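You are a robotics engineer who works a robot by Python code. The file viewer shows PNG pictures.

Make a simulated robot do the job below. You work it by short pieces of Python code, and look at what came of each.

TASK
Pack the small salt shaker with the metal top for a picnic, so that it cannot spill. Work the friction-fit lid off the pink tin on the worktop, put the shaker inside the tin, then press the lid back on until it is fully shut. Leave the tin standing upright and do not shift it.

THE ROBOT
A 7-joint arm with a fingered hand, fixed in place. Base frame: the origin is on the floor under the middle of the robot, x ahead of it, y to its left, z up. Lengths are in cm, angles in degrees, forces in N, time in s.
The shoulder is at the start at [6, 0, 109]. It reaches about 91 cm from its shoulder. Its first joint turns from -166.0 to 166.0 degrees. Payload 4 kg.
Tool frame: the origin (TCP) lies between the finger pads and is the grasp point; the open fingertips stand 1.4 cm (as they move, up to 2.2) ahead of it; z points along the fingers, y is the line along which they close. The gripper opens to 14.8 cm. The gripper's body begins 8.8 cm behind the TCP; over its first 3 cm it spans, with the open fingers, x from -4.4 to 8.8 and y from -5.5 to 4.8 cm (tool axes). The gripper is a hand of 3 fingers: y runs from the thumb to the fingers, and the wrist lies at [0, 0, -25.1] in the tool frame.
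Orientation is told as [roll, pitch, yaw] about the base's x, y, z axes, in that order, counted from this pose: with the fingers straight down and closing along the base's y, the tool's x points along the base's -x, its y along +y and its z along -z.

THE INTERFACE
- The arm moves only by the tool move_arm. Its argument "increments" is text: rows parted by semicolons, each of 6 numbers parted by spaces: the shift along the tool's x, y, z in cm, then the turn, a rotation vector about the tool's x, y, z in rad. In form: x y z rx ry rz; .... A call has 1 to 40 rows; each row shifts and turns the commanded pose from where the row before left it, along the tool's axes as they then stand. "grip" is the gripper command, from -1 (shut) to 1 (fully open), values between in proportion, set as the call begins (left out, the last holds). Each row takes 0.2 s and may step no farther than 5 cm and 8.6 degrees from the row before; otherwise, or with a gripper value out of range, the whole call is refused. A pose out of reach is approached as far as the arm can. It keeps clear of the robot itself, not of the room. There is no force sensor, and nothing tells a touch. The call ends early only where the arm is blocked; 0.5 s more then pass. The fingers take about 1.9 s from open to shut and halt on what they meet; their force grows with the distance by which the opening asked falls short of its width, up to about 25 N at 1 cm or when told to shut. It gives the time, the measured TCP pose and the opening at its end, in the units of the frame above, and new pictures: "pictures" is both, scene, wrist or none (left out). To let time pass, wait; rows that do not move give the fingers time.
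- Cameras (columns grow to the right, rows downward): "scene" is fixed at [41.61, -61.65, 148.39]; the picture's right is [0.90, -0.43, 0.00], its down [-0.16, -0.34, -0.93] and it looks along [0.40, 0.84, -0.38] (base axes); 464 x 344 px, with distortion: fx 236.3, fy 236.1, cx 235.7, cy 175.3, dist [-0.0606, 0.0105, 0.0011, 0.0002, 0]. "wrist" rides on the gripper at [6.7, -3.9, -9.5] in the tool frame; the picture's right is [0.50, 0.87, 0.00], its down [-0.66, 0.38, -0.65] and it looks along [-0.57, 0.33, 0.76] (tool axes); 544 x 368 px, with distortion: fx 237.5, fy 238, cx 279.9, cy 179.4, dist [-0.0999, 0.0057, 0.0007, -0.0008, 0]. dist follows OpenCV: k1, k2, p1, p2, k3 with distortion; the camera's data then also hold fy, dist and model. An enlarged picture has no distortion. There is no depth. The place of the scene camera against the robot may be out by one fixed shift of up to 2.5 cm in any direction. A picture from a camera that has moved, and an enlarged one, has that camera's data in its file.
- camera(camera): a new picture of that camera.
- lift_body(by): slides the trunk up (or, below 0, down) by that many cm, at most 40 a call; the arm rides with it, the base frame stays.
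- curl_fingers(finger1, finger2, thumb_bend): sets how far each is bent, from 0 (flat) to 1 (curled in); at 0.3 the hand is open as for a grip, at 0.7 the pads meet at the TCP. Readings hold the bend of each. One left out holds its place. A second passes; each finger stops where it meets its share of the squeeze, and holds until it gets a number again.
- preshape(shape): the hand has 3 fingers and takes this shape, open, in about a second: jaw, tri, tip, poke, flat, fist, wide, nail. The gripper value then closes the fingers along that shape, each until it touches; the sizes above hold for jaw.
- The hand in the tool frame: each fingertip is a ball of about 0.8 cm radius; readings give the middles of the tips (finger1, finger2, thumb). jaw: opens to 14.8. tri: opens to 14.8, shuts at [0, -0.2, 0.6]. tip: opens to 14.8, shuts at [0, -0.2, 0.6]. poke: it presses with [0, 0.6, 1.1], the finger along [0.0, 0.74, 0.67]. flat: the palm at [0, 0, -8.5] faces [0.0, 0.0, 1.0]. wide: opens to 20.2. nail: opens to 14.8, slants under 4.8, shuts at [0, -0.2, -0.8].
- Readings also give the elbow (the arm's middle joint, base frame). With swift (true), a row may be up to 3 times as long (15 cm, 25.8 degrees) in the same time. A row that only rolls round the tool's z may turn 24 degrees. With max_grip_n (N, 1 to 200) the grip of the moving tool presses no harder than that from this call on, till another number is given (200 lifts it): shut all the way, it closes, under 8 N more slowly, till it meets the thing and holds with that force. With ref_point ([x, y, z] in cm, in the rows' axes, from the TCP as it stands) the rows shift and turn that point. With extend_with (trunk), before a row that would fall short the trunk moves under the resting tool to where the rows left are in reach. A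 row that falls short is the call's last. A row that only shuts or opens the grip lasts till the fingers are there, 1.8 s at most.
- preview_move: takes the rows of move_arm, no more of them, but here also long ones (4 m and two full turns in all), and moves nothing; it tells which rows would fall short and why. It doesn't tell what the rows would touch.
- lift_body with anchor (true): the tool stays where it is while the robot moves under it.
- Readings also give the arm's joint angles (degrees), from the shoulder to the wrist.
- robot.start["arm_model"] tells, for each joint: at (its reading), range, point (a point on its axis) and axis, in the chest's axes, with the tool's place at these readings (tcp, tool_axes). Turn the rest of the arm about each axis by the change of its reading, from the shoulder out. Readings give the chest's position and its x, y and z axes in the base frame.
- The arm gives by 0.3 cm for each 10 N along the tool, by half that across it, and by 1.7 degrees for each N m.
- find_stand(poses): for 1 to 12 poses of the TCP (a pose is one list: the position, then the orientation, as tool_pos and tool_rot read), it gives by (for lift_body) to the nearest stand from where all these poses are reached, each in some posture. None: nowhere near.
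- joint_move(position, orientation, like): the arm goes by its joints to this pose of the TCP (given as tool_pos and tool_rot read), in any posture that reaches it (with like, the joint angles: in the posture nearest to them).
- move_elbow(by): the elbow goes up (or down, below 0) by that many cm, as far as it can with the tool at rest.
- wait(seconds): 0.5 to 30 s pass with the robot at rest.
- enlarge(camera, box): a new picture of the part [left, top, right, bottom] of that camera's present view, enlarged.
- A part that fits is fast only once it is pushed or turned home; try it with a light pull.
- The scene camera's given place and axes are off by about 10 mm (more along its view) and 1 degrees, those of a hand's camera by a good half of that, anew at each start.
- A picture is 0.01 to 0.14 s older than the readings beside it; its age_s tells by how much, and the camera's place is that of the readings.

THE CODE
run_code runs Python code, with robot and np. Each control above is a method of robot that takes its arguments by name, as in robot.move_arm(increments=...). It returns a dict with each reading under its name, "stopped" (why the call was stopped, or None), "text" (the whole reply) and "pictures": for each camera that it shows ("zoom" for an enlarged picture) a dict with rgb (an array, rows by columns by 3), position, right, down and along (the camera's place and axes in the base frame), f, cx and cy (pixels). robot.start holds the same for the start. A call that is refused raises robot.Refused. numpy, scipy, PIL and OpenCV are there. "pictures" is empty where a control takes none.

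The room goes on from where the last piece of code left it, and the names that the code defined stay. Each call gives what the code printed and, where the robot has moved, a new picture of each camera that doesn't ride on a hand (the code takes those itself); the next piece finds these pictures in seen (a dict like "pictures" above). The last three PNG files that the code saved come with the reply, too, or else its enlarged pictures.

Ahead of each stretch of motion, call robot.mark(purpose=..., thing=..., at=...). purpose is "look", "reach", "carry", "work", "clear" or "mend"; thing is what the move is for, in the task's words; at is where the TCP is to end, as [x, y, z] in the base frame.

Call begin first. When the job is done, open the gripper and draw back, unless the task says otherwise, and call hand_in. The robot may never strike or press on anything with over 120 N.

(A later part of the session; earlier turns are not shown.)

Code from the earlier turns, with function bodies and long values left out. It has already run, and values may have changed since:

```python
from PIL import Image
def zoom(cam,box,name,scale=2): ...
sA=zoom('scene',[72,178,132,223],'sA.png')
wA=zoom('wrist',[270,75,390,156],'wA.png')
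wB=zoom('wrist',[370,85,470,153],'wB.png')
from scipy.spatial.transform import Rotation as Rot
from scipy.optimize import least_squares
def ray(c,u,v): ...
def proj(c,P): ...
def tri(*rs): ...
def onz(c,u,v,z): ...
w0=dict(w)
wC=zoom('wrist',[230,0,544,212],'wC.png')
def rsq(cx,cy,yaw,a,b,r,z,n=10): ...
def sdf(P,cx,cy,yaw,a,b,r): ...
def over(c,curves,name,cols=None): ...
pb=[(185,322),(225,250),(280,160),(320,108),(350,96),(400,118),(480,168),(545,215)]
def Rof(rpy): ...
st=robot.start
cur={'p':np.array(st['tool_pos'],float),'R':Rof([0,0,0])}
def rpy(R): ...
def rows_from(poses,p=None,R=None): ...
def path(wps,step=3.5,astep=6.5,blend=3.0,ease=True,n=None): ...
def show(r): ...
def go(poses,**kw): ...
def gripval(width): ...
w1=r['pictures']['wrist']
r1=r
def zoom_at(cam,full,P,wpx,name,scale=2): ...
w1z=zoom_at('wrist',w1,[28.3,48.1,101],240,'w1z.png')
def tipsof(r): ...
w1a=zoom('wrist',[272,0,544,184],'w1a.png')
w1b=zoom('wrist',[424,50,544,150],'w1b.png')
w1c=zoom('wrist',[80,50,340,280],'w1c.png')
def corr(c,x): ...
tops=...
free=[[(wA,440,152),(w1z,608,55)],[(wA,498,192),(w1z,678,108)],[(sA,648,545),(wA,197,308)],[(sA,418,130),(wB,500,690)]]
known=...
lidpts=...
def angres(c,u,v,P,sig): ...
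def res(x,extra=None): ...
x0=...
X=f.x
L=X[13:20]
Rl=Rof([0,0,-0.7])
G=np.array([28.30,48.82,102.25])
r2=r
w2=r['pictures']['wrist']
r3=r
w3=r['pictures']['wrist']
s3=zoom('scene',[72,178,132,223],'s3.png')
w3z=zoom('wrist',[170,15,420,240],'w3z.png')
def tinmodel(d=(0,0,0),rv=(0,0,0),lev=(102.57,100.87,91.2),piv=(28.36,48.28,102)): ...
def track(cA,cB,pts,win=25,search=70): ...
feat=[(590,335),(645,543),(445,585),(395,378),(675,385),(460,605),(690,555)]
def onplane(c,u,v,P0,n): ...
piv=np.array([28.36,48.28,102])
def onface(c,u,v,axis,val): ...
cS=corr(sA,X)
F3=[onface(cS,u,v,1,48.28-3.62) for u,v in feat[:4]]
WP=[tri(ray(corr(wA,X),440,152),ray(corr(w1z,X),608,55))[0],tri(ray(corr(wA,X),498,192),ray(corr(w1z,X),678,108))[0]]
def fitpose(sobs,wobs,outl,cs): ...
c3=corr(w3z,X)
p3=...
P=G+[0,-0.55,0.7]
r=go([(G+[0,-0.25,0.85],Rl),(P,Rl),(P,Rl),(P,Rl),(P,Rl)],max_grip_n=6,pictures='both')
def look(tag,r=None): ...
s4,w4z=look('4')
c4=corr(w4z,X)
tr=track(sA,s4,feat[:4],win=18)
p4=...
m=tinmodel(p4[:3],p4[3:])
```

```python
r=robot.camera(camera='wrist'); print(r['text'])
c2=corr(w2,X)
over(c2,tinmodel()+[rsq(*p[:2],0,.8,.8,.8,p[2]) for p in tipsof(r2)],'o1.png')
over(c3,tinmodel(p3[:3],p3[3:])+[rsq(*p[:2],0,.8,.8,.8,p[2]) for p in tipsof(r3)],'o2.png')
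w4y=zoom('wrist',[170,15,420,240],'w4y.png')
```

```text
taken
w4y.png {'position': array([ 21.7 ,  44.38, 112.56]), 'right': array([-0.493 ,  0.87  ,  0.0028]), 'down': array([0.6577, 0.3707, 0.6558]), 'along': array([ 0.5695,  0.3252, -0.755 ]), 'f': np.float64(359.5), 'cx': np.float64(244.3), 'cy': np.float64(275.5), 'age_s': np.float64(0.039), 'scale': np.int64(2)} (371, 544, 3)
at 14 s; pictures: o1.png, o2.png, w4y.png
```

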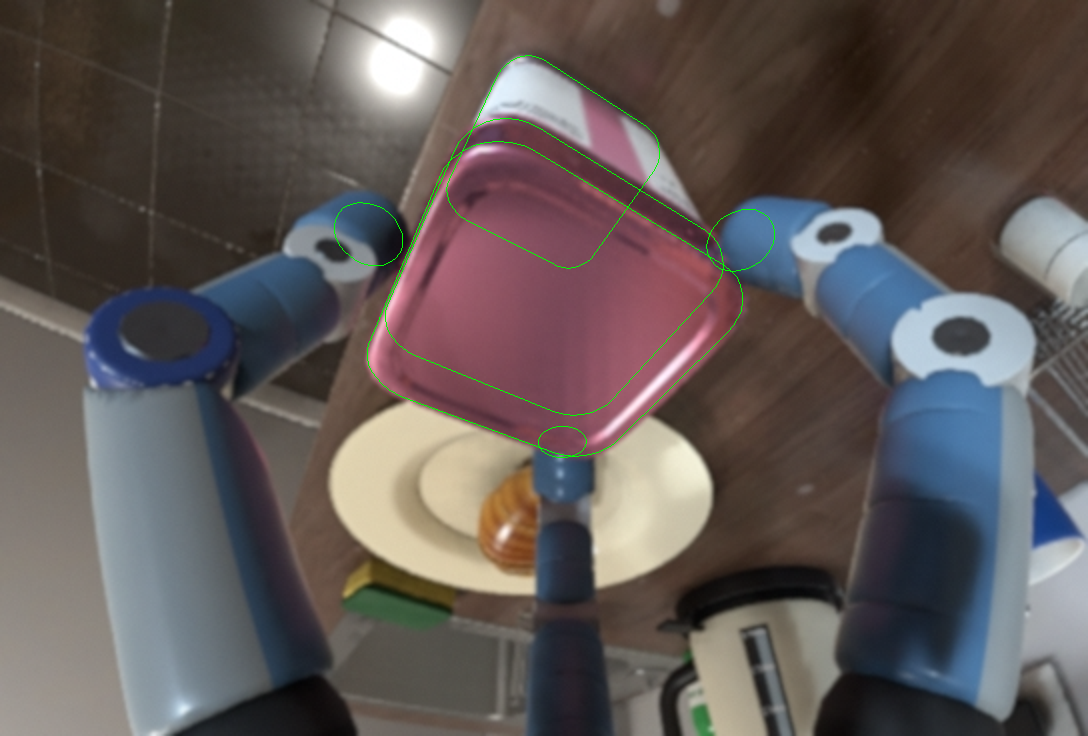

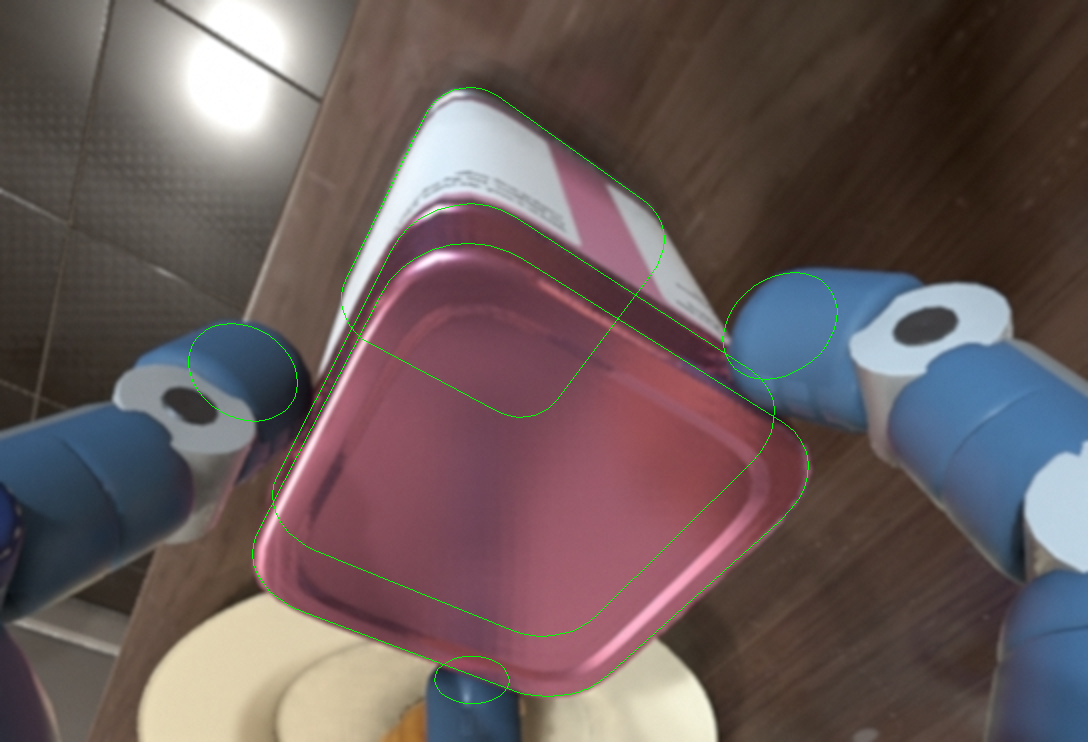

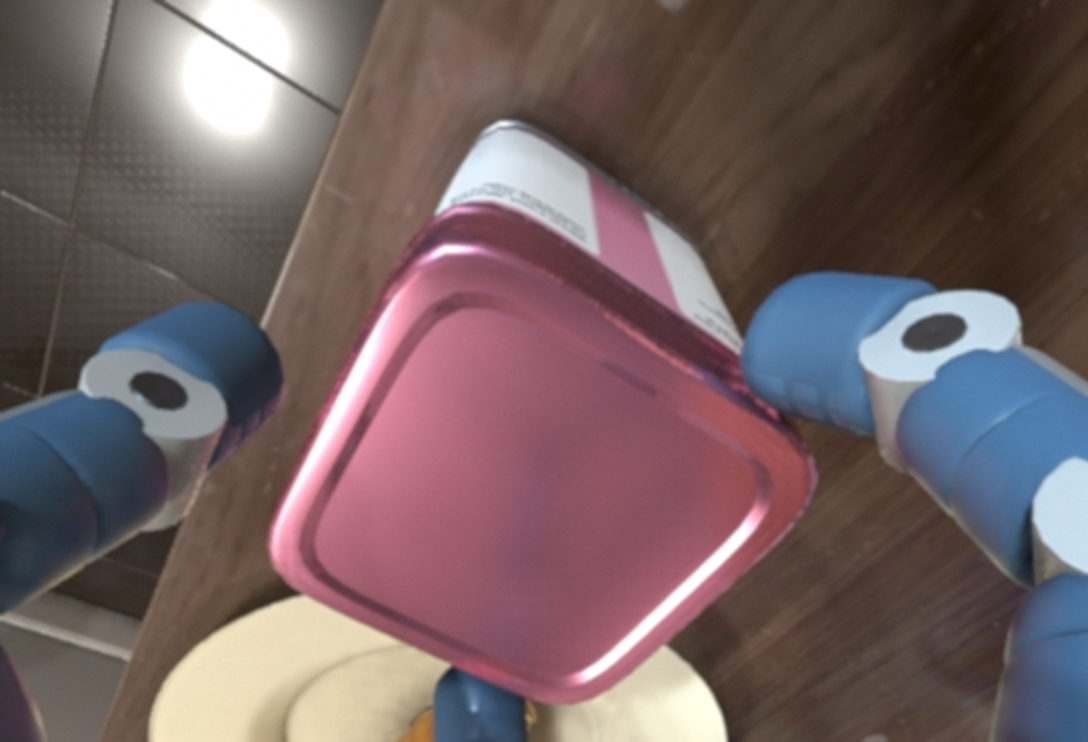

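```python
P0=cur['p'].copy()
P1=P0+[0,1.14,-0.52]
robot.mark(purpose='mend',thing='pink tin',at=list(P1))
r=go([(P0+(P1-P0)*k,Rl) for k in (0.2,0.5,0.8,1.0)],pictures='both')
s5,w5z=look('5')
tr=track(sA,s5,feat[:4],win=18)
c5=corr(w5z,X)
over(c5,tinmodel((0.08,1.7,0),(0,0,-0.6)),'o1.png')
```

```text
{'time': 15.2, 'tool_pos': [28.3, 49.38, 102.64], 'tool_rot': [0.2, 0.0, -0.6], 'gripper_width': 8.26, 'bend': [0.47, 0.47, 0.48], 'fingertips': [[4.78, 2.05, 0.5], [-4.64, 2.09, 0.47], [-0.02, -4.86, 0.58]], 'joint angles': [-52.8, 36.3, 20.9, 73.6, -12.8, 72.2, -15.6], 'elbow': [18.69, 18.75, 134.2], 'chest position': [-0.01, 0.07, 108.96], 'stopped': None}
cmd [ 28.3   49.41 102.43] [ 0.   0.  -0.7] err [ 0.   -0.03  0.21]
s5.png {'position': array([ 41.61, -61.65, 148.39]), 'right': array([ 0.9017, -0.4323,  0.    ]), 'down': array([-0.1629, -0.3398, -0.9263]), 'along': array([ 0.4004,  0.8353, -0.3769]), 'f': np.float64(1716.1), 'cx': np.float64(1226.2), 'cy': np.float64(-14.1), 'age_s': np.float64(0.061), 'scale': np.int64(2)} (348, 464, 3)
w5z.png {'position': array([ 21.57,  45.49, 112.12]), 'right': array([-0.4921,  0.8705,  0.0036]), 'down': array([0.6599, 0.3704, 0.6537]), 'along': array([ 0.5677,  0.3241, -0.7567]), 'f': np.float64(359.5), 'cx': np.float64(244.3), 'cy': np.float64(275.5), 'age_s': np.float64(0.031), 'scale': np.int64(2)} (371, 544, 3)
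[(-2, -24, 0.77), (-3, -24, 1.0), (-1, -24, 1.0), (0, -25, 0.98), (-2, -24, 0.95), (0, -25, 0.96), (-3, -24, 0.98)]
at 16 s; pictures: scene, s5.png, w5z.png, o1.png
```

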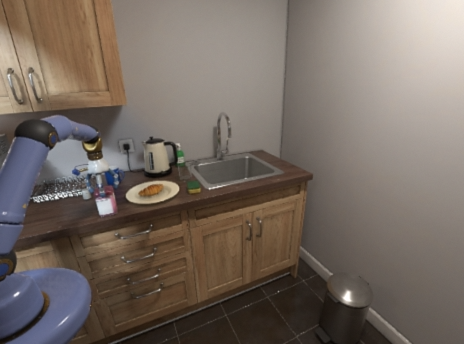

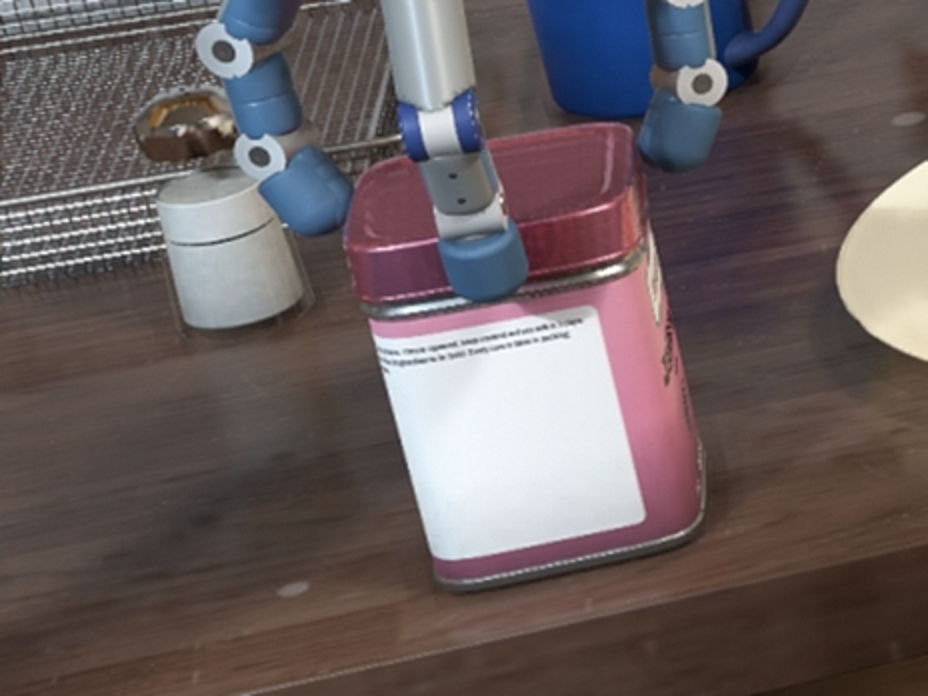

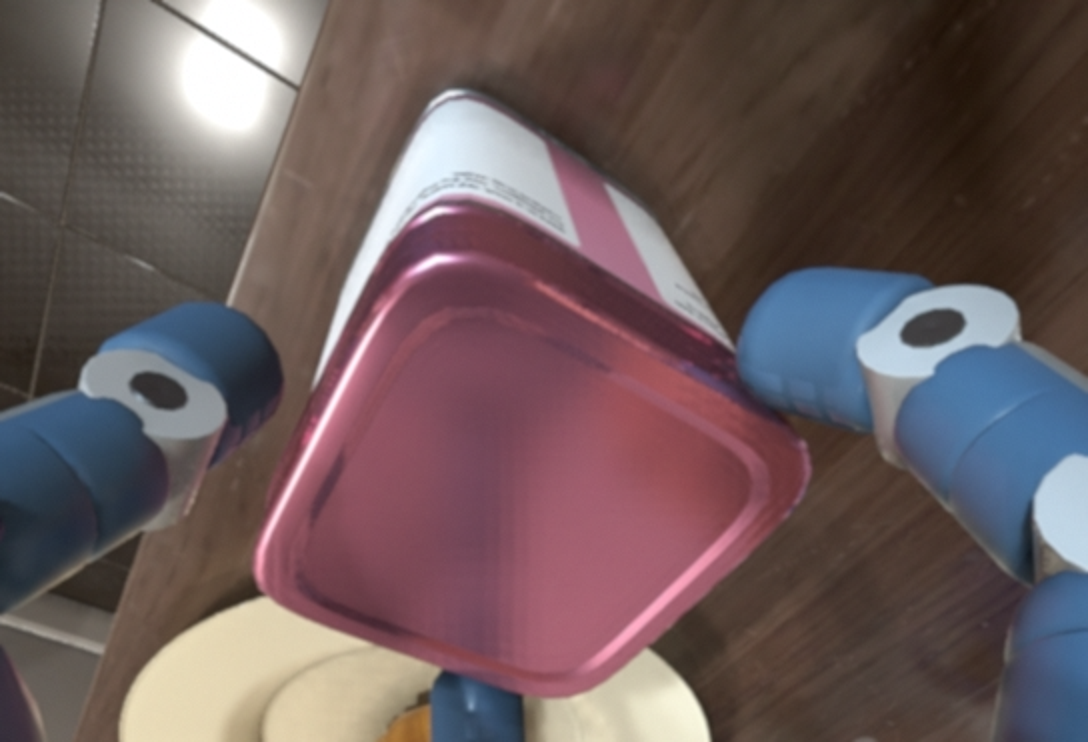

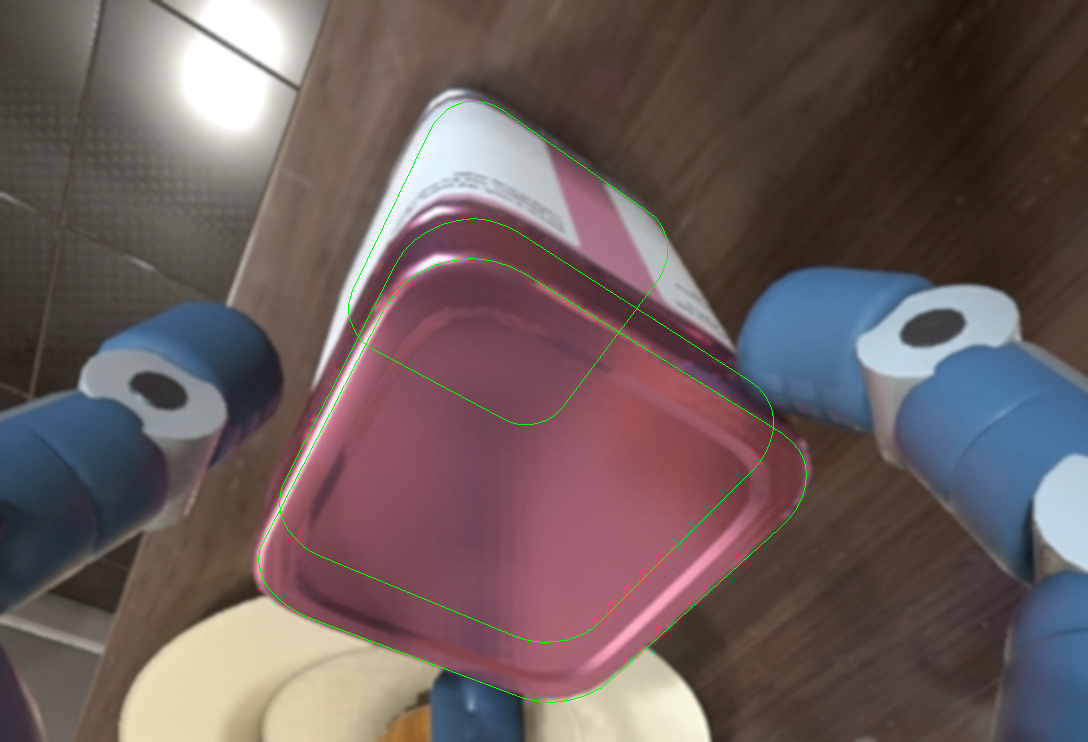

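```python
p5=fitpose([(P,np.array(uv)+t[:2]) for P,uv,t in zip(F3,feat,tr)],[(c5,WP[0],(546,139)),(c5,WP[1],(605,183))],
 [(c5,102.57,[(255,560),(275,598),(350,632),(430,664),(520,693),(560,696),(600,681),(700,596),(790,508),(809,470)],0.06),(c5,91.27,[(430,108),(458,90),(500,105),(560,147),(640,199)],0.12)],cS)
C=np.array([28.30,48.28+1.52]); yawT=-1.2
Rb=Rof([0,0,yawT-45]); dthumb=-Rb[:,1]
GB=np.r_[C,102.2]+0.5*dthumb; print(GB,dthumb)
robot.mark(purpose='mend',thing='lid of the pink tin',at=list(GB))
p0=cur['p'].copy()
poses=[(p0,Rl),(p0+[0,0.1,0],Rl)]+[(p0+[0,0.1,0]+(GB-p0-[0,0.1,0])*k,Rof([0,0,-0.7+(yawT-45+0.7)*a])) for k,a in [(0.05,0.1),(0.15,0.3),(0.35,0.55),(0.65,0.8),(0.9,0.95),(1,1)]]
r=go(poses,grip=gripval(12.2),max_grip_n=25)
w6z=zoom('wrist',[150,15,420,240],'w6z.png'); c6=corr(w6z,X)
over(c6,tinmodel((-0.06,1.52,0),(0,0,-0.5))+[rsq(*p[:2],0,.8,.8,.8,p[2]) for p in tipsof(r)],'o1.png')
```

```text
[-0.04  1.57  0.04 -0.98 -0.03 -0.51] [-0.3 -0.   0.2  0.1  0.4 -1.5  0.1 -0.5  0.2 -0.1  0.2  0.1 -0.6 -0.1
  0.4  1.8  0.2 -0.  -0.5  1.2  0.   0.8 -0.3  0.1 -0.3 -0.3  0.3]
[ 27.93911989  49.45392841 102.2       ] [-0.72176023 -0.69214317 -0.        ]
{'time': 18.5, 'tool_pos': [27.94, 49.4, 102.32], 'tool_rot': [0.1, -0.1, -46.3], 'gripper_width': 12.05, 'bend': [0.37, 0.37, 0.38], 'fingertips': [[5.96, 3.36, 0.7], [-5.86, 3.49, 0.53], [0.05, -6.97, 0.62]], 'joint angles': [-58.8, 35.4, 11.6, 74.0, -7.0, 71.3, 26.8], 'elbow': [17.02, 19.61, 134.28], 'chest position': [-0.0, 0.09, 108.95], 'stopped': None}
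cmd [ 27.94  49.45 102.2 ] [  0.    0.  -46.2] err [ 0.   -0.05  0.12]
w6z.png {'position': array([ 20.62,  51.49, 111.91]), 'right': array([ 0.2801,  0.96  , -0.0012]), 'down': array([ 0.7263, -0.2111,  0.6541]), 'along': array([ 0.6277, -0.1841, -0.7564]), 'f': np.float64(359.5), 'cx': np.float64(262.0), 'cy': np.float64(275.5), 'age_s': np.float64(0.038), 'scale': np.int64(2)} (371, 544, 3)
at 18 s; pictures: scene, w6z.png, o1.png
```

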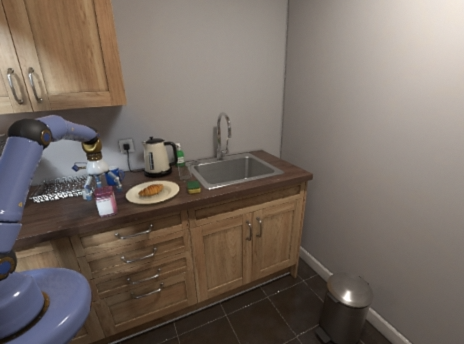

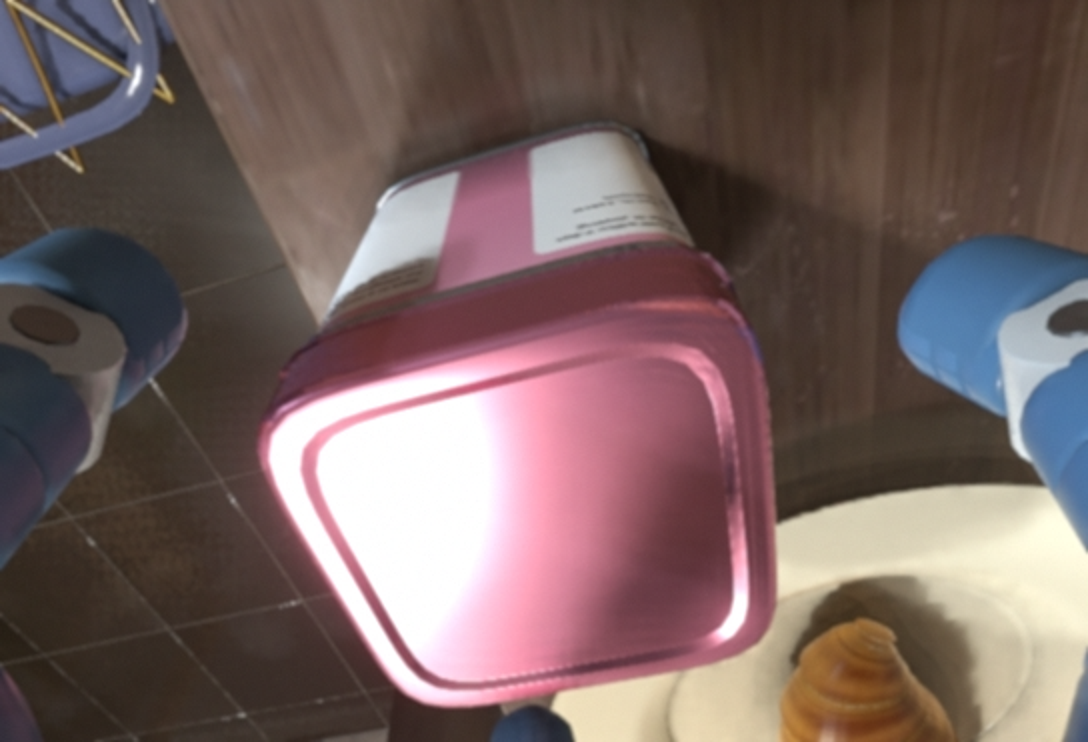

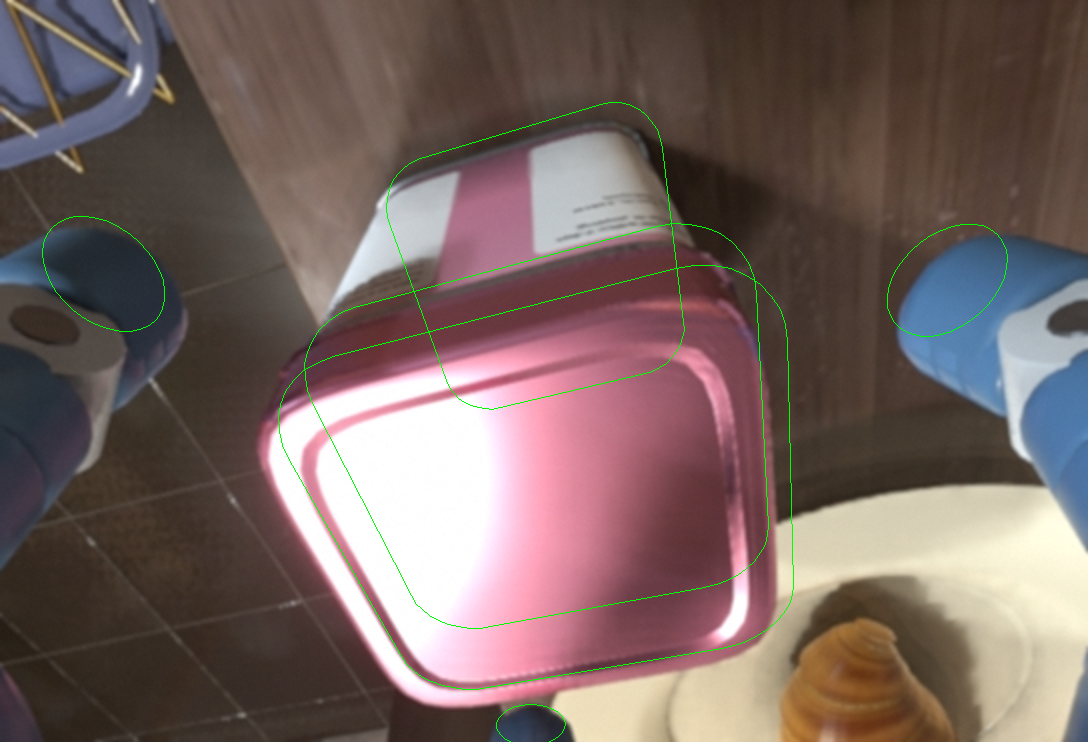

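```python
r6=r
s6=zoom('scene',[72,178,132,223],'s6.png'); print(track(sA,s6,feat[:4]+[(610,235),(375,272),(600,285)],win=18))
rr=robot.camera(camera='wrist'); w6=rr['pictures']['wrist'];w6['scale']=2
Image.fromarray(w6['rgb']).resize((1088,736),Image.LANCZOS).save('w6.png'); print(w6['position'])
w6b=zoom('wrist',[200,0,460,176],'w6b.png')
print(proj(corr(w6b,X),[[*X[20:22],X[12]],[*X[34:36],X[12]]]),proj(corr(w6,X),[[*X[22:24],X[12]]]))
```

```text
s6.png {'position': array([ 41.61, -61.65, 148.39]), 'right': array([ 0.9017, -0.4323,  0.    ]), 'down': array([-0.1629, -0.3398, -0.9263]), 'along': array([ 0.4004,  0.8353, -0.3769]), 'f': np.float64(1716.1), 'cx': np.float64(1226.2), 'cy': np.float64(-14.1), 'age_s': np.float64(0.08), 'scale': np.int64(2)} (348, 464, 3)
[(-2, -18, 0.99), (-2, -19, 1.0), (0, -20, 1.0), (1, -18, 0.66), (-2, -16, 0.98), (3, -18, 0.94), (-2, -17, 0.99)]
[ 20.62  51.49 111.91]
w6b.png {'position': array([ 20.62,  51.49, 111.91]), 'right': array([ 0.2801,  0.96  , -0.0012]), 'down': array([ 0.7263, -0.2111,  0.6541]), 'along': array([ 0.6277, -0.1841, -0.7564]), 'f': np.float64(427.2), 'cx': np.float64(159.8), 'cy': np.float64(377.3), 'age_s': np.float64(0.038), 'scale': np.int64(2)} (371, 544, 3)
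[[184.60888428  42.18164761]
 [821.76322013 342.52125246]] [[1086.36350466  260.53530099]]
at 18 s; pictures: s6.png, w6.png, w6b.png
```

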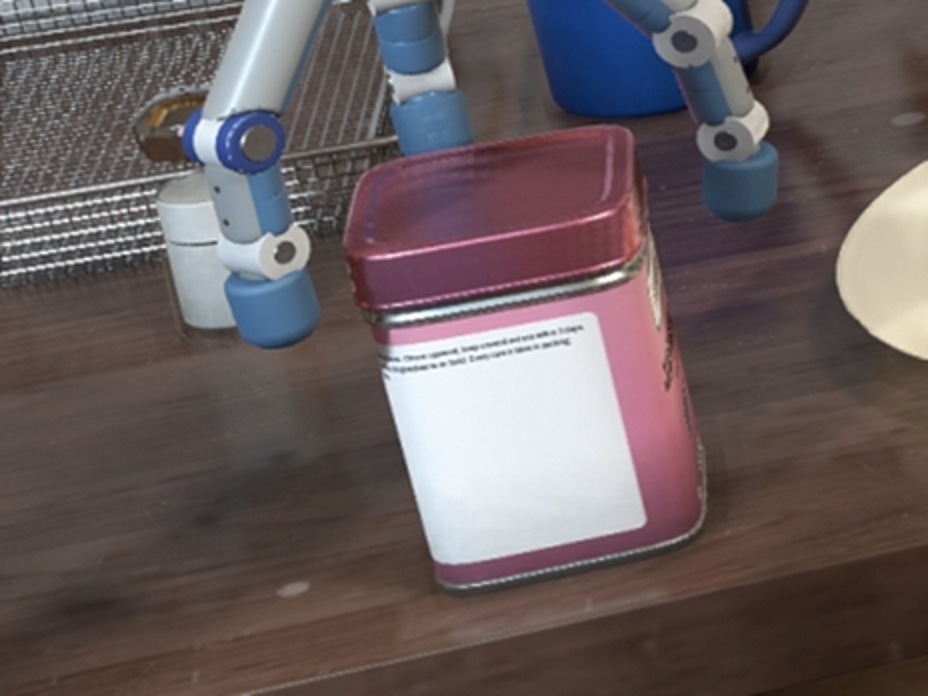

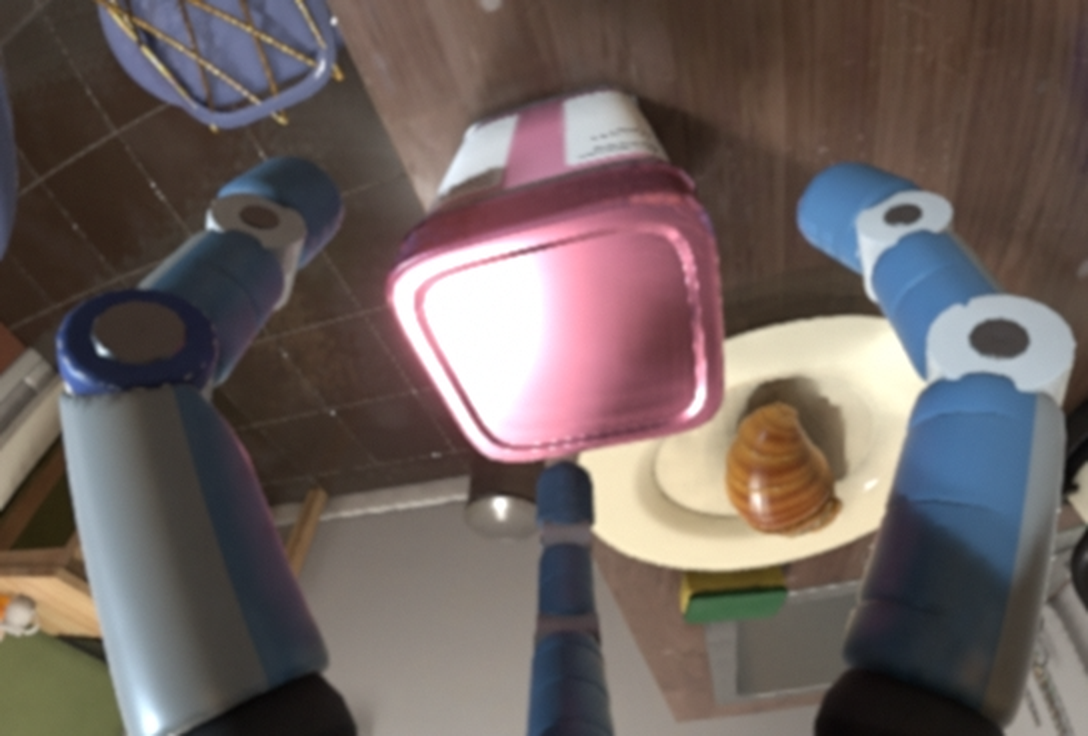

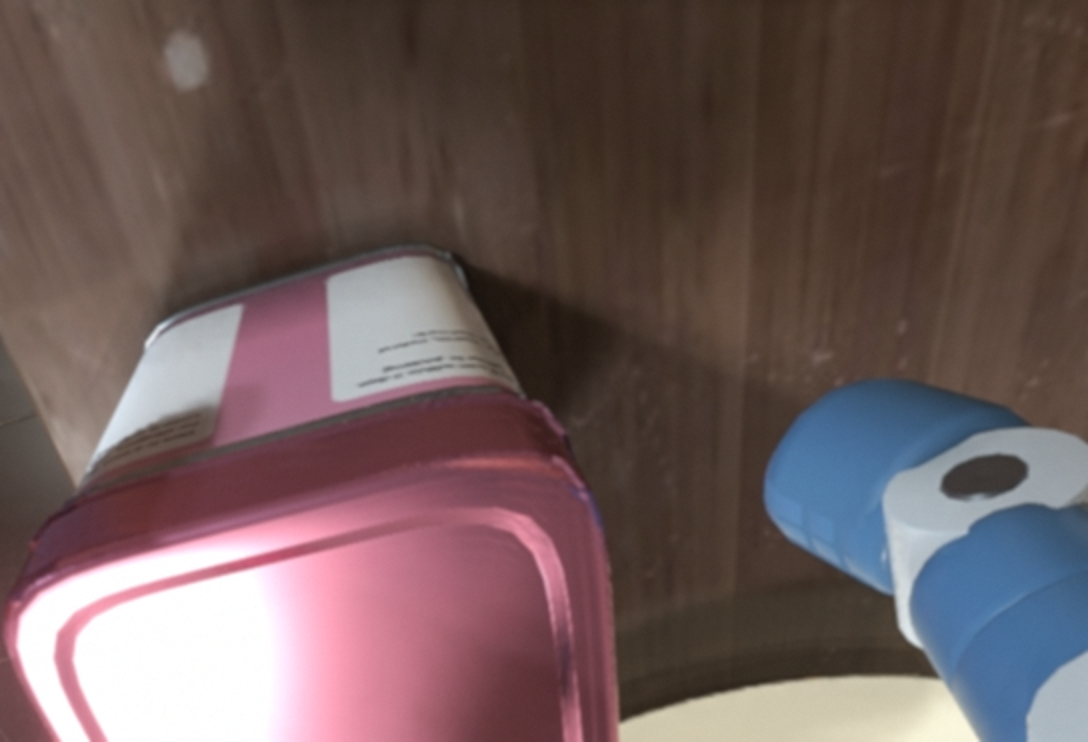

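```python
views={'0':(w0,st),'1':(w1,r1),'2':(w2,r2),'3':(w3,r3),'6':(w6,r6)}
offs=[]
for k,(c,rr_) in views.items():
    Rt=Rof(rr_['tool_rot']); o=Rt.T@(c['position']-np.array(rr_['tool_pos'])); offs.append(o); print(k,o.round(2),(Rt.T@np.array([c['right'],c['down'],c['along']]).T).T.round(3).ravel())
OFF=np.array([6.69,-3.87,-9.5])
def avgcam(c,rr_):
    c=dict(c); c['position']=0.5*(c['position']+np.array(rr_['tool_pos'])+Rof(rr_['tool_rot'])@OFF); return c
grp={}
for k,cs_,rr_ in [(0,[w0,wA,wB,wC],st),(1,[w1,w1z,w1a,w1b,w1c],r1),(2,[w6,w6z,w6b],r6)]:
    for c in cs_: grp[id(c)]=(k,rr_)
tops2=[list(t) for t in tops]; tops2[0].append((w6b,186,61)); tops2[7].append((w6b,822,357))
def cc2(c,x,e):
    if id(c) in grp:
        k,rr_=grp[id(c)]; c=avgcam(c,rr_); c['position']=c['position']+e[k,:3]
        Rm=Rot.from_rotvec(np.radians(e[k,3:])).as_matrix()
        for a in('right','down','along'): c[a]=Rm@c[a]
    return corr(c,x)
T6=tipsof(r6)
known2=known+[(s6,272,320,T6[2],5),(s6,741,194,T6[1],5)]
out6=[(260,455),(275,505),(330,598),(385,685),(420,703),(460,707),(560,690),(660,672),(740,652),(772,620),(776,520),(772,410)]
base6=[(400,178),(470,155),(560,127),(610,121),(640,133)]
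def res2(xx):
    x=xx[:len(x0)]; e=xx[len(x0):len(x0)+18].reshape(3,6); d6=xx[-3:]
    out=[x[:3]/1.5,x[3:6]/0.7,x[6:9]/0.35,x[9:12]/0.4,(e/[.06,.06,.06,.1,.1,.1]).ravel()]
    zt=x[12]; L=x[13:20]; i=20
    for ob in tops2:
        P=np.r_[x[i:i+2],zt]; i+=2
        for c,u,v in ob: out.append(angres(cc2(c,x,e),u,v,P,2.0+c['f']/1000))
    for ob in free:
        P=x[i:i+3]; i+=3
        for c,u,v in ob: out.append(angres(cc2(c,x,e),u,v,P,5))
    for c,u,v,P,s in known2: out.append(angres(cc2(c,x,e),u,v,P,s))
    for c,ps in lidpts:
        cc=cc2(c,x,e); P=np.array([onz(cc,u,v,L[6]) for u,v in ps]); out.append(sdf(P,*L[:6])/(0.08 if c is not sA else 0.25))
    cc=cc2(wA,x,e); P=np.array([onz(cc,u,v,zt+0.15) for u,v in pb]); out.append(sdf(P,*L[:3],L[3]-.08,L[4]-.08,L[5])/0.12)
    L6=L[:6]+np.r_[d6,0,0,0]; cc=cc2(w6z,x,e)
    out.append(sdf(np.array([onz(cc,u,v,L[6]) for u,v in out6]),*L6)/0.08)
    out.append(sdf(np.array([onz(cc,u,v,zt+0.15) for u,v in base6]),*L6[:3],L[3]-.08,L[4]-.08,L[5])/0.12)
    cs=corr(sA,x); out.append((proj(cs,F3[1]+[d6[0],d6[1],0])[0]-proj(cs,F3[1])[0]-[-1.3,-18.7])/1.0)
    return np.concatenate(out)
f=least_squares(res2,np.r_[X,np.zeros(18),0,1.5,0],loss='soft_l1'); X2=f.x
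sd=np.sqrt(np.diag(np.linalg.inv(f.jac.T@f.jac)))
np.set_printoptions(suppress=True,linewidth=160)
print(X2[:20].round(2));print(sd[:20].round(2)); print(X2[len(x0):].round(2)); print(f.cost,np.round(f.fun,1))
```

```text
0 [ 6.61 -3.86 -9.48] [ 0.5    0.866  0.001 -0.655  0.379 -0.654 -0.567  0.327  0.756]
1 [ 6.79 -4.1  -9.35] [ 0.502  0.865 -0.    -0.654  0.379 -0.654 -0.566  0.329  0.756]
2 [ 6.81 -3.93 -9.56] [ 0.502  0.865  0.001 -0.655  0.381 -0.653 -0.565  0.327  0.757]
3 [ 6.63 -3.91 -9.5 ] [ 0.501  0.865  0.001 -0.655  0.379 -0.654 -0.566  0.327  0.756]
6 [ 6.55 -3.83 -9.61] [ 0.501  0.866  0.002 -0.656  0.38  -0.652 -0.565  0.325  0.758]
[ -0.94   0.58   2.    -0.11  -0.18   0.41  -0.18   0.01   0.26  -0.21   0.41  -0.07  91.12  28.31  48.22  -0.33   3.77   3.77   1.43 102.59]
[0.58 0.56 0.39 0.2  0.27 0.31 0.12 0.11 0.12 0.2  0.22 0.27 0.14 0.09 0.09 0.89 0.05 0.04 0.11 0.1 ]
[ 0.    0.03 -0.01  0.04 -0.03  0.    0.02 -0.04  0.03 -0.02 -0.01  0.   -0.01  0.01 -0.03  0.02  0.02  0.01 -0.05  1.21 -1.24]
16.166499932502308 [-0.6  0.4  1.3 -0.2 -0.3  0.6 -0.5  0.   0.7 -0.5  1.  -0.2  0.   0.5 -0.1  0.4 -0.3  0.   0.4 -0.6  0.5 -0.2 -0.1  0.  -0.1  0.2 -0.5  0.2  0.2  0.1 -0.1
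  0.  -0.5  0.1  0.1  0.6 -0.2 -0.4  0.2 -0.2  0.4 -0.  -0.1 -0.6 -0.6 -0.  -0.2  0.3 -0.7 -0.1 -0.2  0.3 -0.4  0.1  0.2 -0.   0.   0.1 -0.  -0.1 -0.3  0.
  0.2 -0.  -0.2  0.2 -0.2 -0.2  0.1 -0.2 -0.1  0.1  0.1 -0.   0.1 -0.  -0.1  0.   0.3 -0.3  0.1 -0.4 -0.1  0.1 -0.   0.1  0.1  0.1 -1.   0.3  0.3  0.2  1.2
 -0.3 -0.3  0.2  0.2 -0.9  0.2  0.2  0.3  0.1 -0.4  0.1  1.   0.3 -2.5  0.4  0.6  0.7  0.   0.2 -1.  -1.1 -0.3  0.  -0.6  0.1 -1.   0.6  0.1 -0.5  0.1 -0.2
 -0.7  0.4  0.4  0.1 -1.1 -0.  -0.2 -0.3  0.3  0.3 -0.3  0.7 -1.  -0.3 -0.2  0.2 -0.3 -0.1 -0.5 -1.   0.6  0.9  1.   0.6  0.3 -0.2 -0.9 -0.7 -0.   0.9  0.8
  0.   0.2  0.5  0.2  1.2 -0.4  0.1]
at 18 s; pictures: none, as the robot has not moved
```

```python
X=X2[:len(x0)]; L=X[13:20].copy(); TIN=L[:2].copy(); piv=np.r_[TIN,102]; cS=corr(sA,X)
def tinmodel(d=(0,0,0),rv=(0,0,0),lev=(102.59,100.87,91.2)):
    Rm=Rot.from_rotvec(np.radians(rv)).as_matrix()
    return [(rsq(*L[:6],z)-piv)@Rm.T+piv+np.array(d) for z in lev]
GB=np.array([27.90,49.14,102.2])
robot.mark(purpose='reach',thing='lid of the pink tin',at=list(GB))
r=go([(GB,Rb)]*7,grip=-1,max_grip_n=25); r7=r
def look(tag):
    s=zoom('scene',[72,178,132,223],'s%s.png'%tag); wz=zoom('wrist',[150,15,420,240],'w%sz.png'%tag)
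    print(track(sA,s,feat[:4]+[(610,235),(375,272),(600,285)],win=18)); return s,wz
import io,contextlib
_z=zoom
def zoom(*a,**k):
    with contextlib.redirect_stdout(io.StringIO()): return _z(*a,**k)
s7,w7z=look('7')
```

```text
{'time': 20.3, 'tool_pos': [27.94, 49.12, 102.46], 'tool_rot': [-0.2, 0.0, -46.2], 'gripper_width': 9.1, 'bend': [0.46, 0.46, 0.45], 'fingertips': [[4.53, 2.6, 0.63], [-4.57, 2.71, 0.61], [0.0, -5.44, 0.55]], 'joint angles': [-58.6, 34.9, 11.7, 74.9, -7.0, 71.0, 26.6], 'elbow': [16.67, 19.29, 134.5], 'chest position': [-0.0, 0.1, 108.95], 'stopped': None}
cmd [ 27.9   49.14 102.2 ] [  0.    0.  -46.2] err [ 0.04 -0.02  0.26]
[(-2, -18, 0.99), (-2, -19, 1.0), (0, -20, 1.0), (0, -18, 0.95), (-4, -16, 0.96), (5, -18, 0.88), (-2, -17, 0.99)]
at 20 s; pictures: scene, s7.png, w7z.png
```

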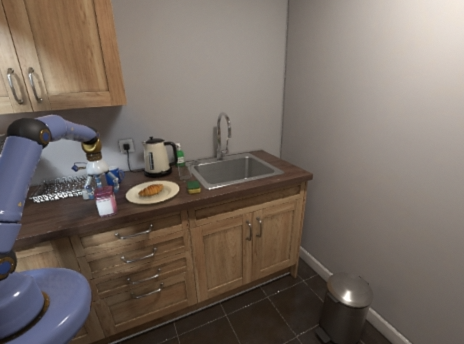

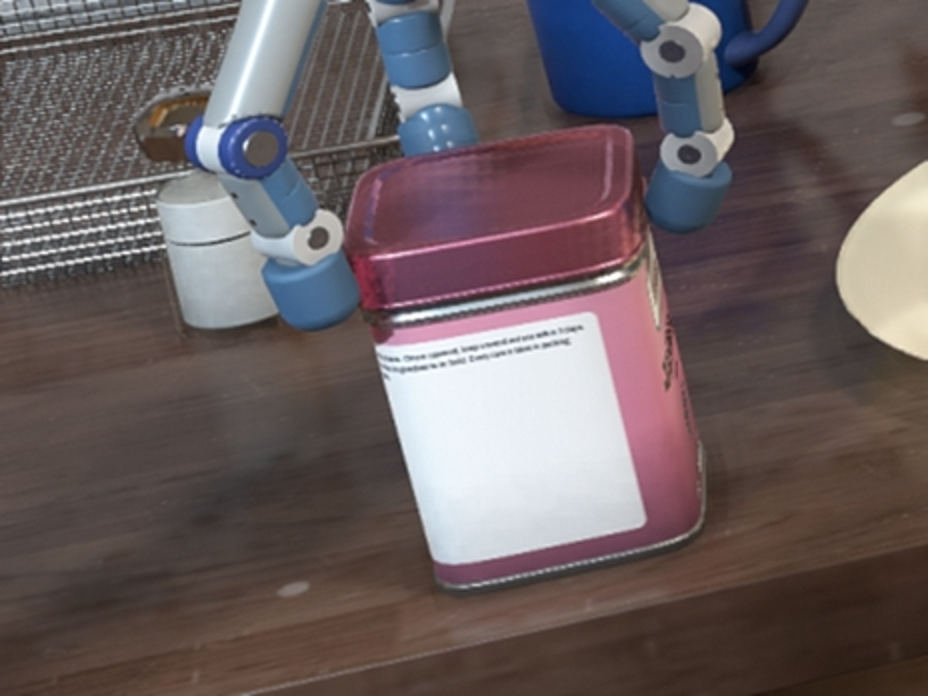

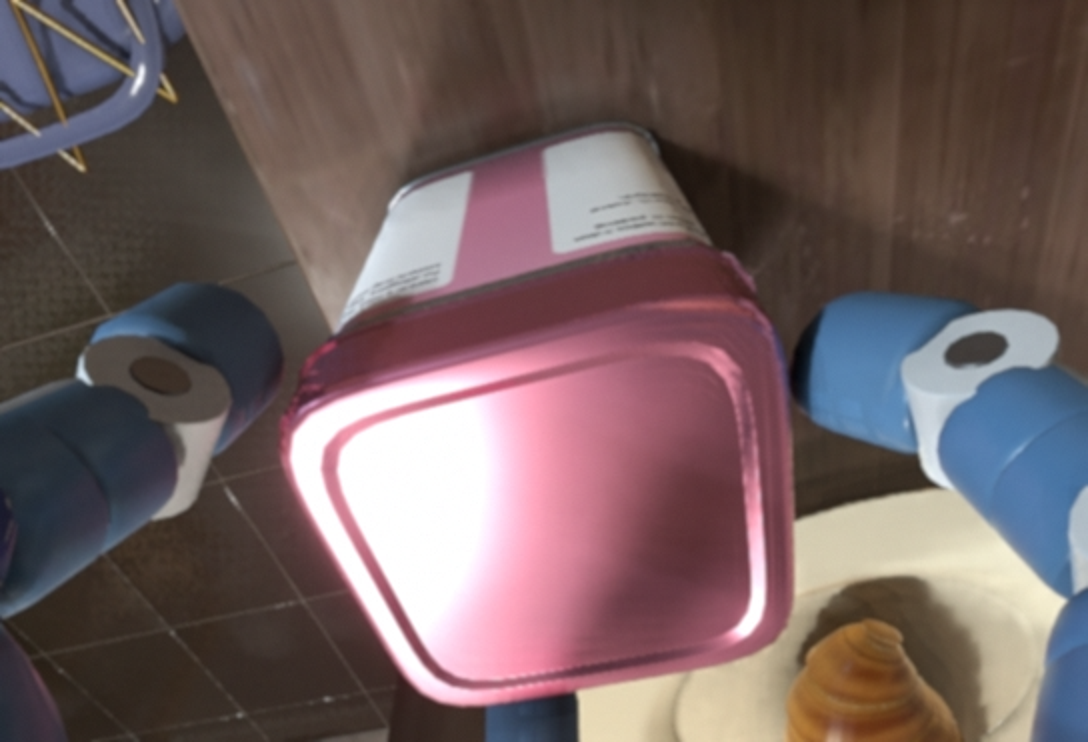

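```python
r=robot.wait(seconds=1.0); show(r); r8=r
s8,w8z=look('8')
```

```text
{'time': 21.3, 'tool_pos': [27.93, 49.14, 102.43], 'tool_rot': [-0.2, 0.0, -46.2], 'gripper_width': 8.35, 'bend': [0.49, 0.47, 0.46], 'fingertips': [[4.1, 2.28, 0.59], [-4.27, 2.6, 0.58], [-0.01, -5.1, 0.6]], 'joint angles': [-58.6, 34.9, 11.7, 74.9, -7.0, 70.9, 26.6], 'elbow': [16.67, 19.29, 134.5], 'chest position': [-0.0, 0.11, 108.95], 'stopped': None}
[(4, -17, 0.99), (2, -19, 1.0), (1, -16, 1.0), (3, -14, 0.95), (1, -16, 0.96), (5, -14, 0.93), (-1, -16, 0.99)]
at 21 s; pictures: scene, s8.png, w8z.png
```

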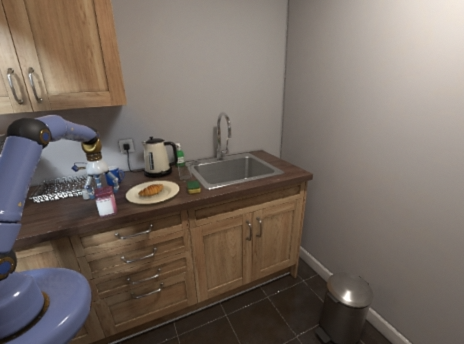

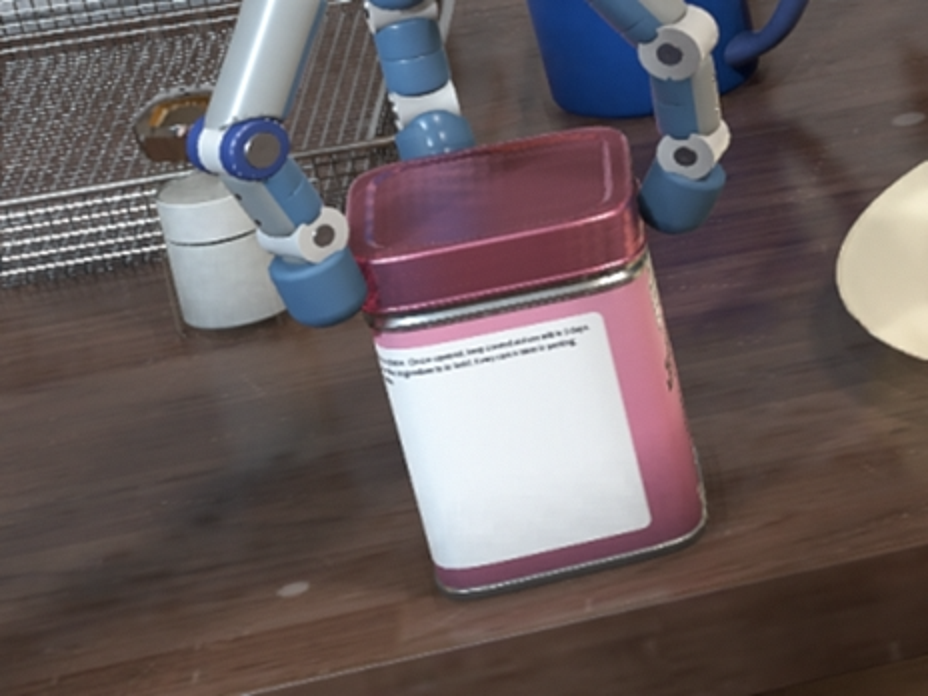

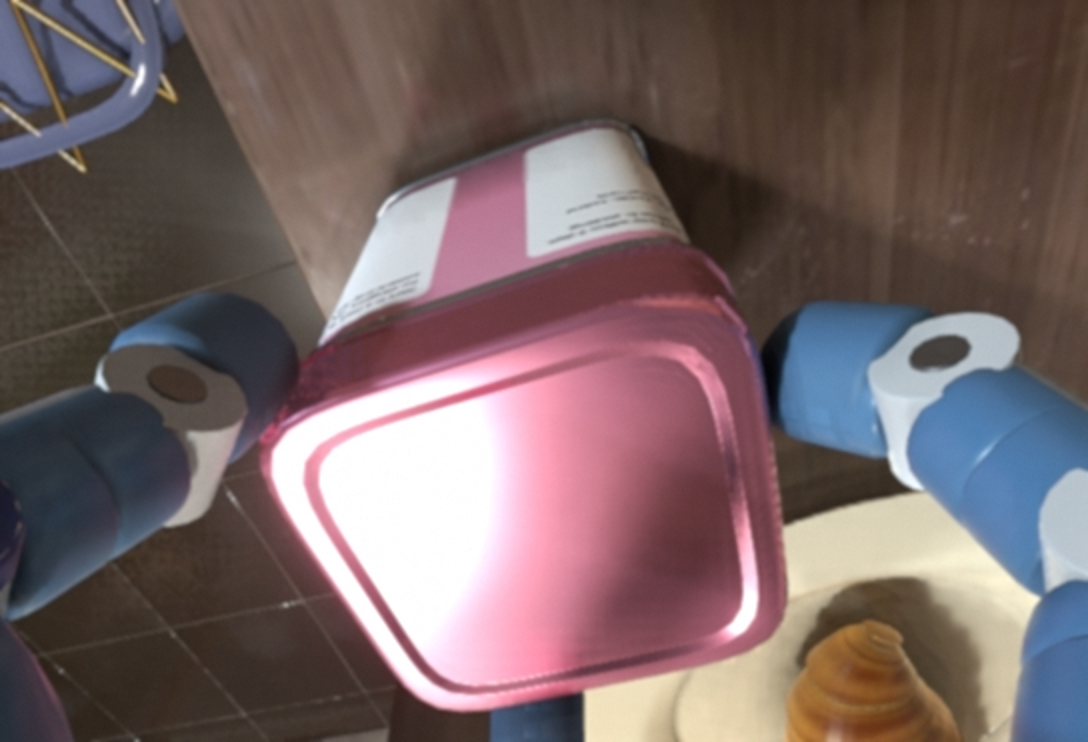

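```python
Rb2=Rof([0,0,-47.7]); dth=-Rb2[:,1]
H=GB+[0.03,-1.12,0.22]
robot.mark(purpose='mend',thing='pink tin',at=list(H))
r=go([(GB+[0,0,0.45],Rb),(GB+[0.01,-0.35,0.7],Rof([0,0,-46.7])),(GB+[0.03,-0.9,0.65],Rof([0,0,-47.4])),(H+[0,0,0.25],Rb2),(H+[0,0,-0.1],Rb2),(H+[0,0,-0.4],Rb2),(H+[0,0,-0.65],Rb2)])
s9,w9z=look('9'); r9=r
def rock(Pb,Rb_,pv,axis,deg):
    Rm=Rot.from_rotvec(np.radians(deg)*np.array(axis)).as_matrix(); return pv+Rm@(Pb-pv),Rm@Rb_
axis=np.cross(dth,[0,0,1]); print(axis, Rot.from_rotvec(0.1*axis).apply(dth))
```

```text
{'time': 22.8, 'tool_pos': [27.9, 48.02, 102.21], 'tool_rot': [0.1, 0.0, -47.7], 'gripper_width': 8.35, 'bend': [0.49, 0.47, 0.46], 'fingertips': [[4.01, 2.33, 0.58], [-4.48, 2.46, 0.6], [-0.01, -5.1, 0.6]], 'joint angles': [-58.0, 33.1, 11.4, 78.0, -6.6, 69.5, 27.5], 'elbow': [16.59, 18.56, 135.37], 'chest position': [-0.04, 0.09, 108.97], 'stopped': None}
cmd [ 27.93  48.02 101.77] [  0.    0.  -47.7] err [-0.03  0.    0.44]
[(0, 1, 0.99), (0, 1, 1.0), (-1, 1, 1.0), (0, 1, 0.97), (-2, 2, 0.95), (3, 1, 0.91), (0, 1, 0.99)]
[-0.67301251  0.73963109  0.        ] [-0.73593602 -0.66965025  0.09983342]
at 23 s; pictures: scene, s9.png, w9z.png
```

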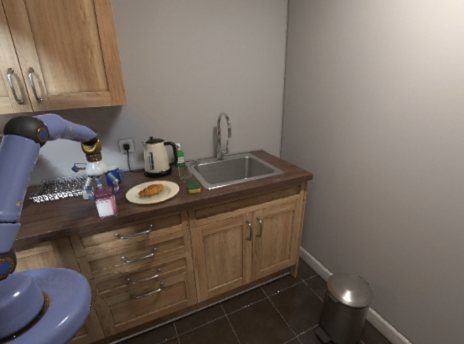

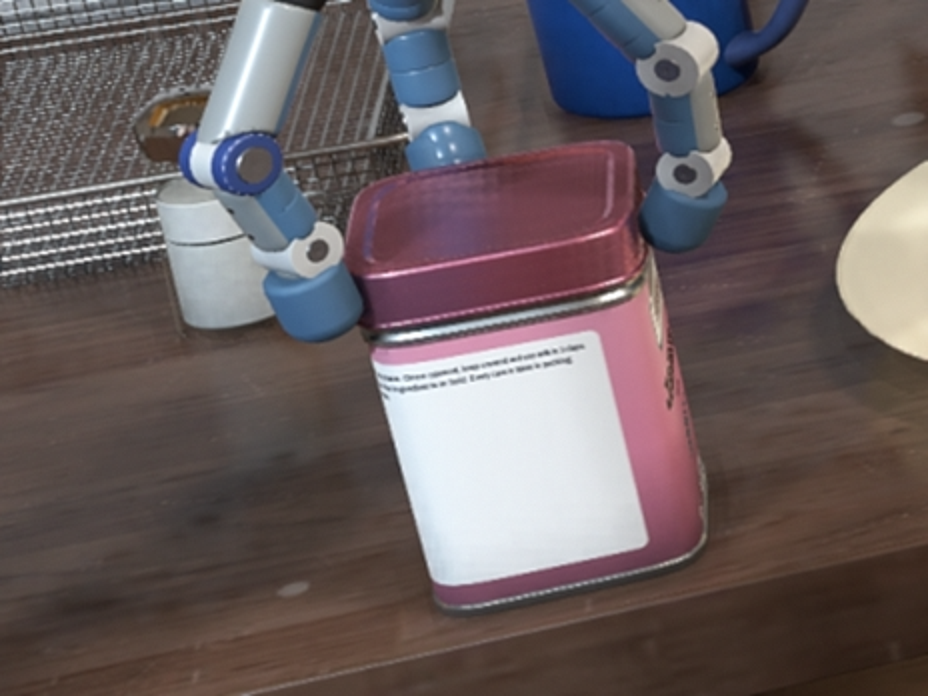

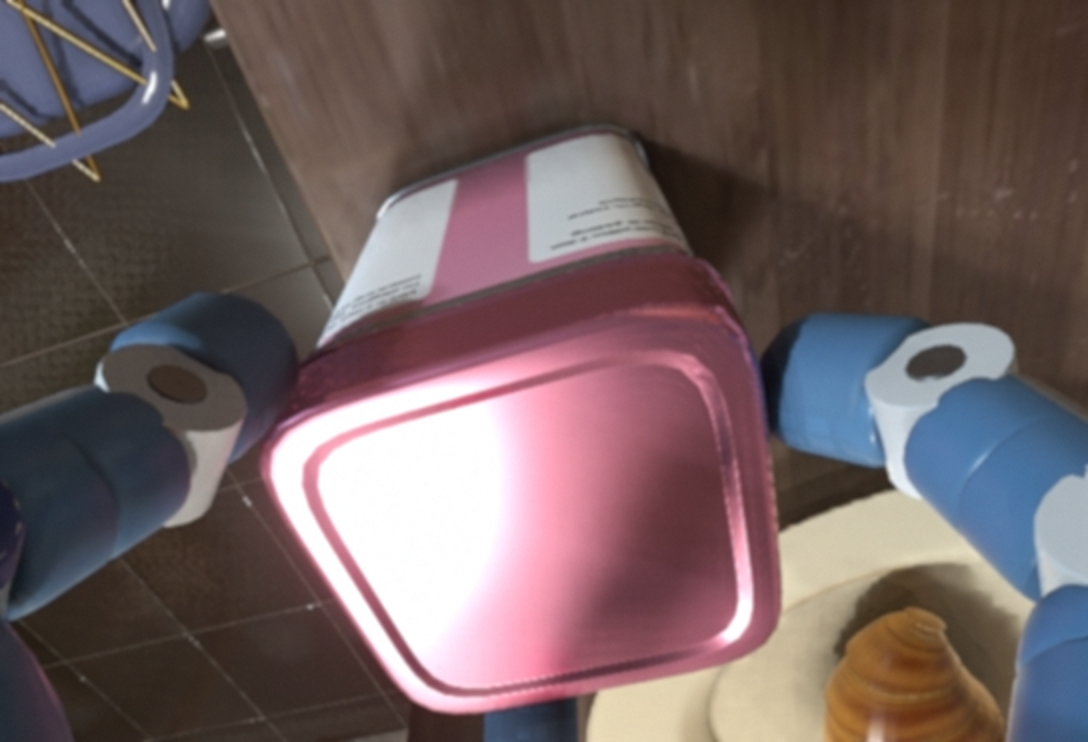

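```python
Pb=cur['p'].copy(); pv=Pb-2.4*dth; pv[2]=101.4
q=rock(Pb,Rb2,pv,axis,5)
robot.mark(purpose='work',thing='lid of the pink tin',at=list(q[0]))
r=go([rock(Pb+[0,0,-0.03*d],Rb2,pv,axis,d) for d in (1,2,3,4,5)]); r10=r
s10,w10z=look('10')
s10z=zoom('scene',[88,180,124,207],'s10z.png')
```

```text
{'time': 24.1, 'tool_pos': [28.09, 48.09, 102.37], 'tool_rot': [-3.8, -0.1, -47.5], 'gripper_width': 8.34, 'bend': [0.5, 0.46, 0.47], 'fingertips': [[3.95, 2.45, 0.47], [-4.5, 2.63, 0.54], [-0.01, -5.1, 0.6]], 'joint angles': [-57.5, 36.2, 11.7, 72.8, -5.7, 75.0, 26.3], 'elbow': [17.54, 19.78, 133.92], 'chest position': [-0.0, 0.09, 108.95], 'stopped': None}
cmd [ 27.95  48.04 101.83] [ -5.    0.  -47.7] err [0.14 0.05 0.54]
[(6, -2, 0.99), (0, 0, 1.0), (-2, -3, 1.0), (5, -5, 0.98), (8, -1, 0.96), (11, -6, 0.91), (7, -1, 0.98)]
at 24 s; pictures: scene, s10.png, w10z.png, s10z.png
```

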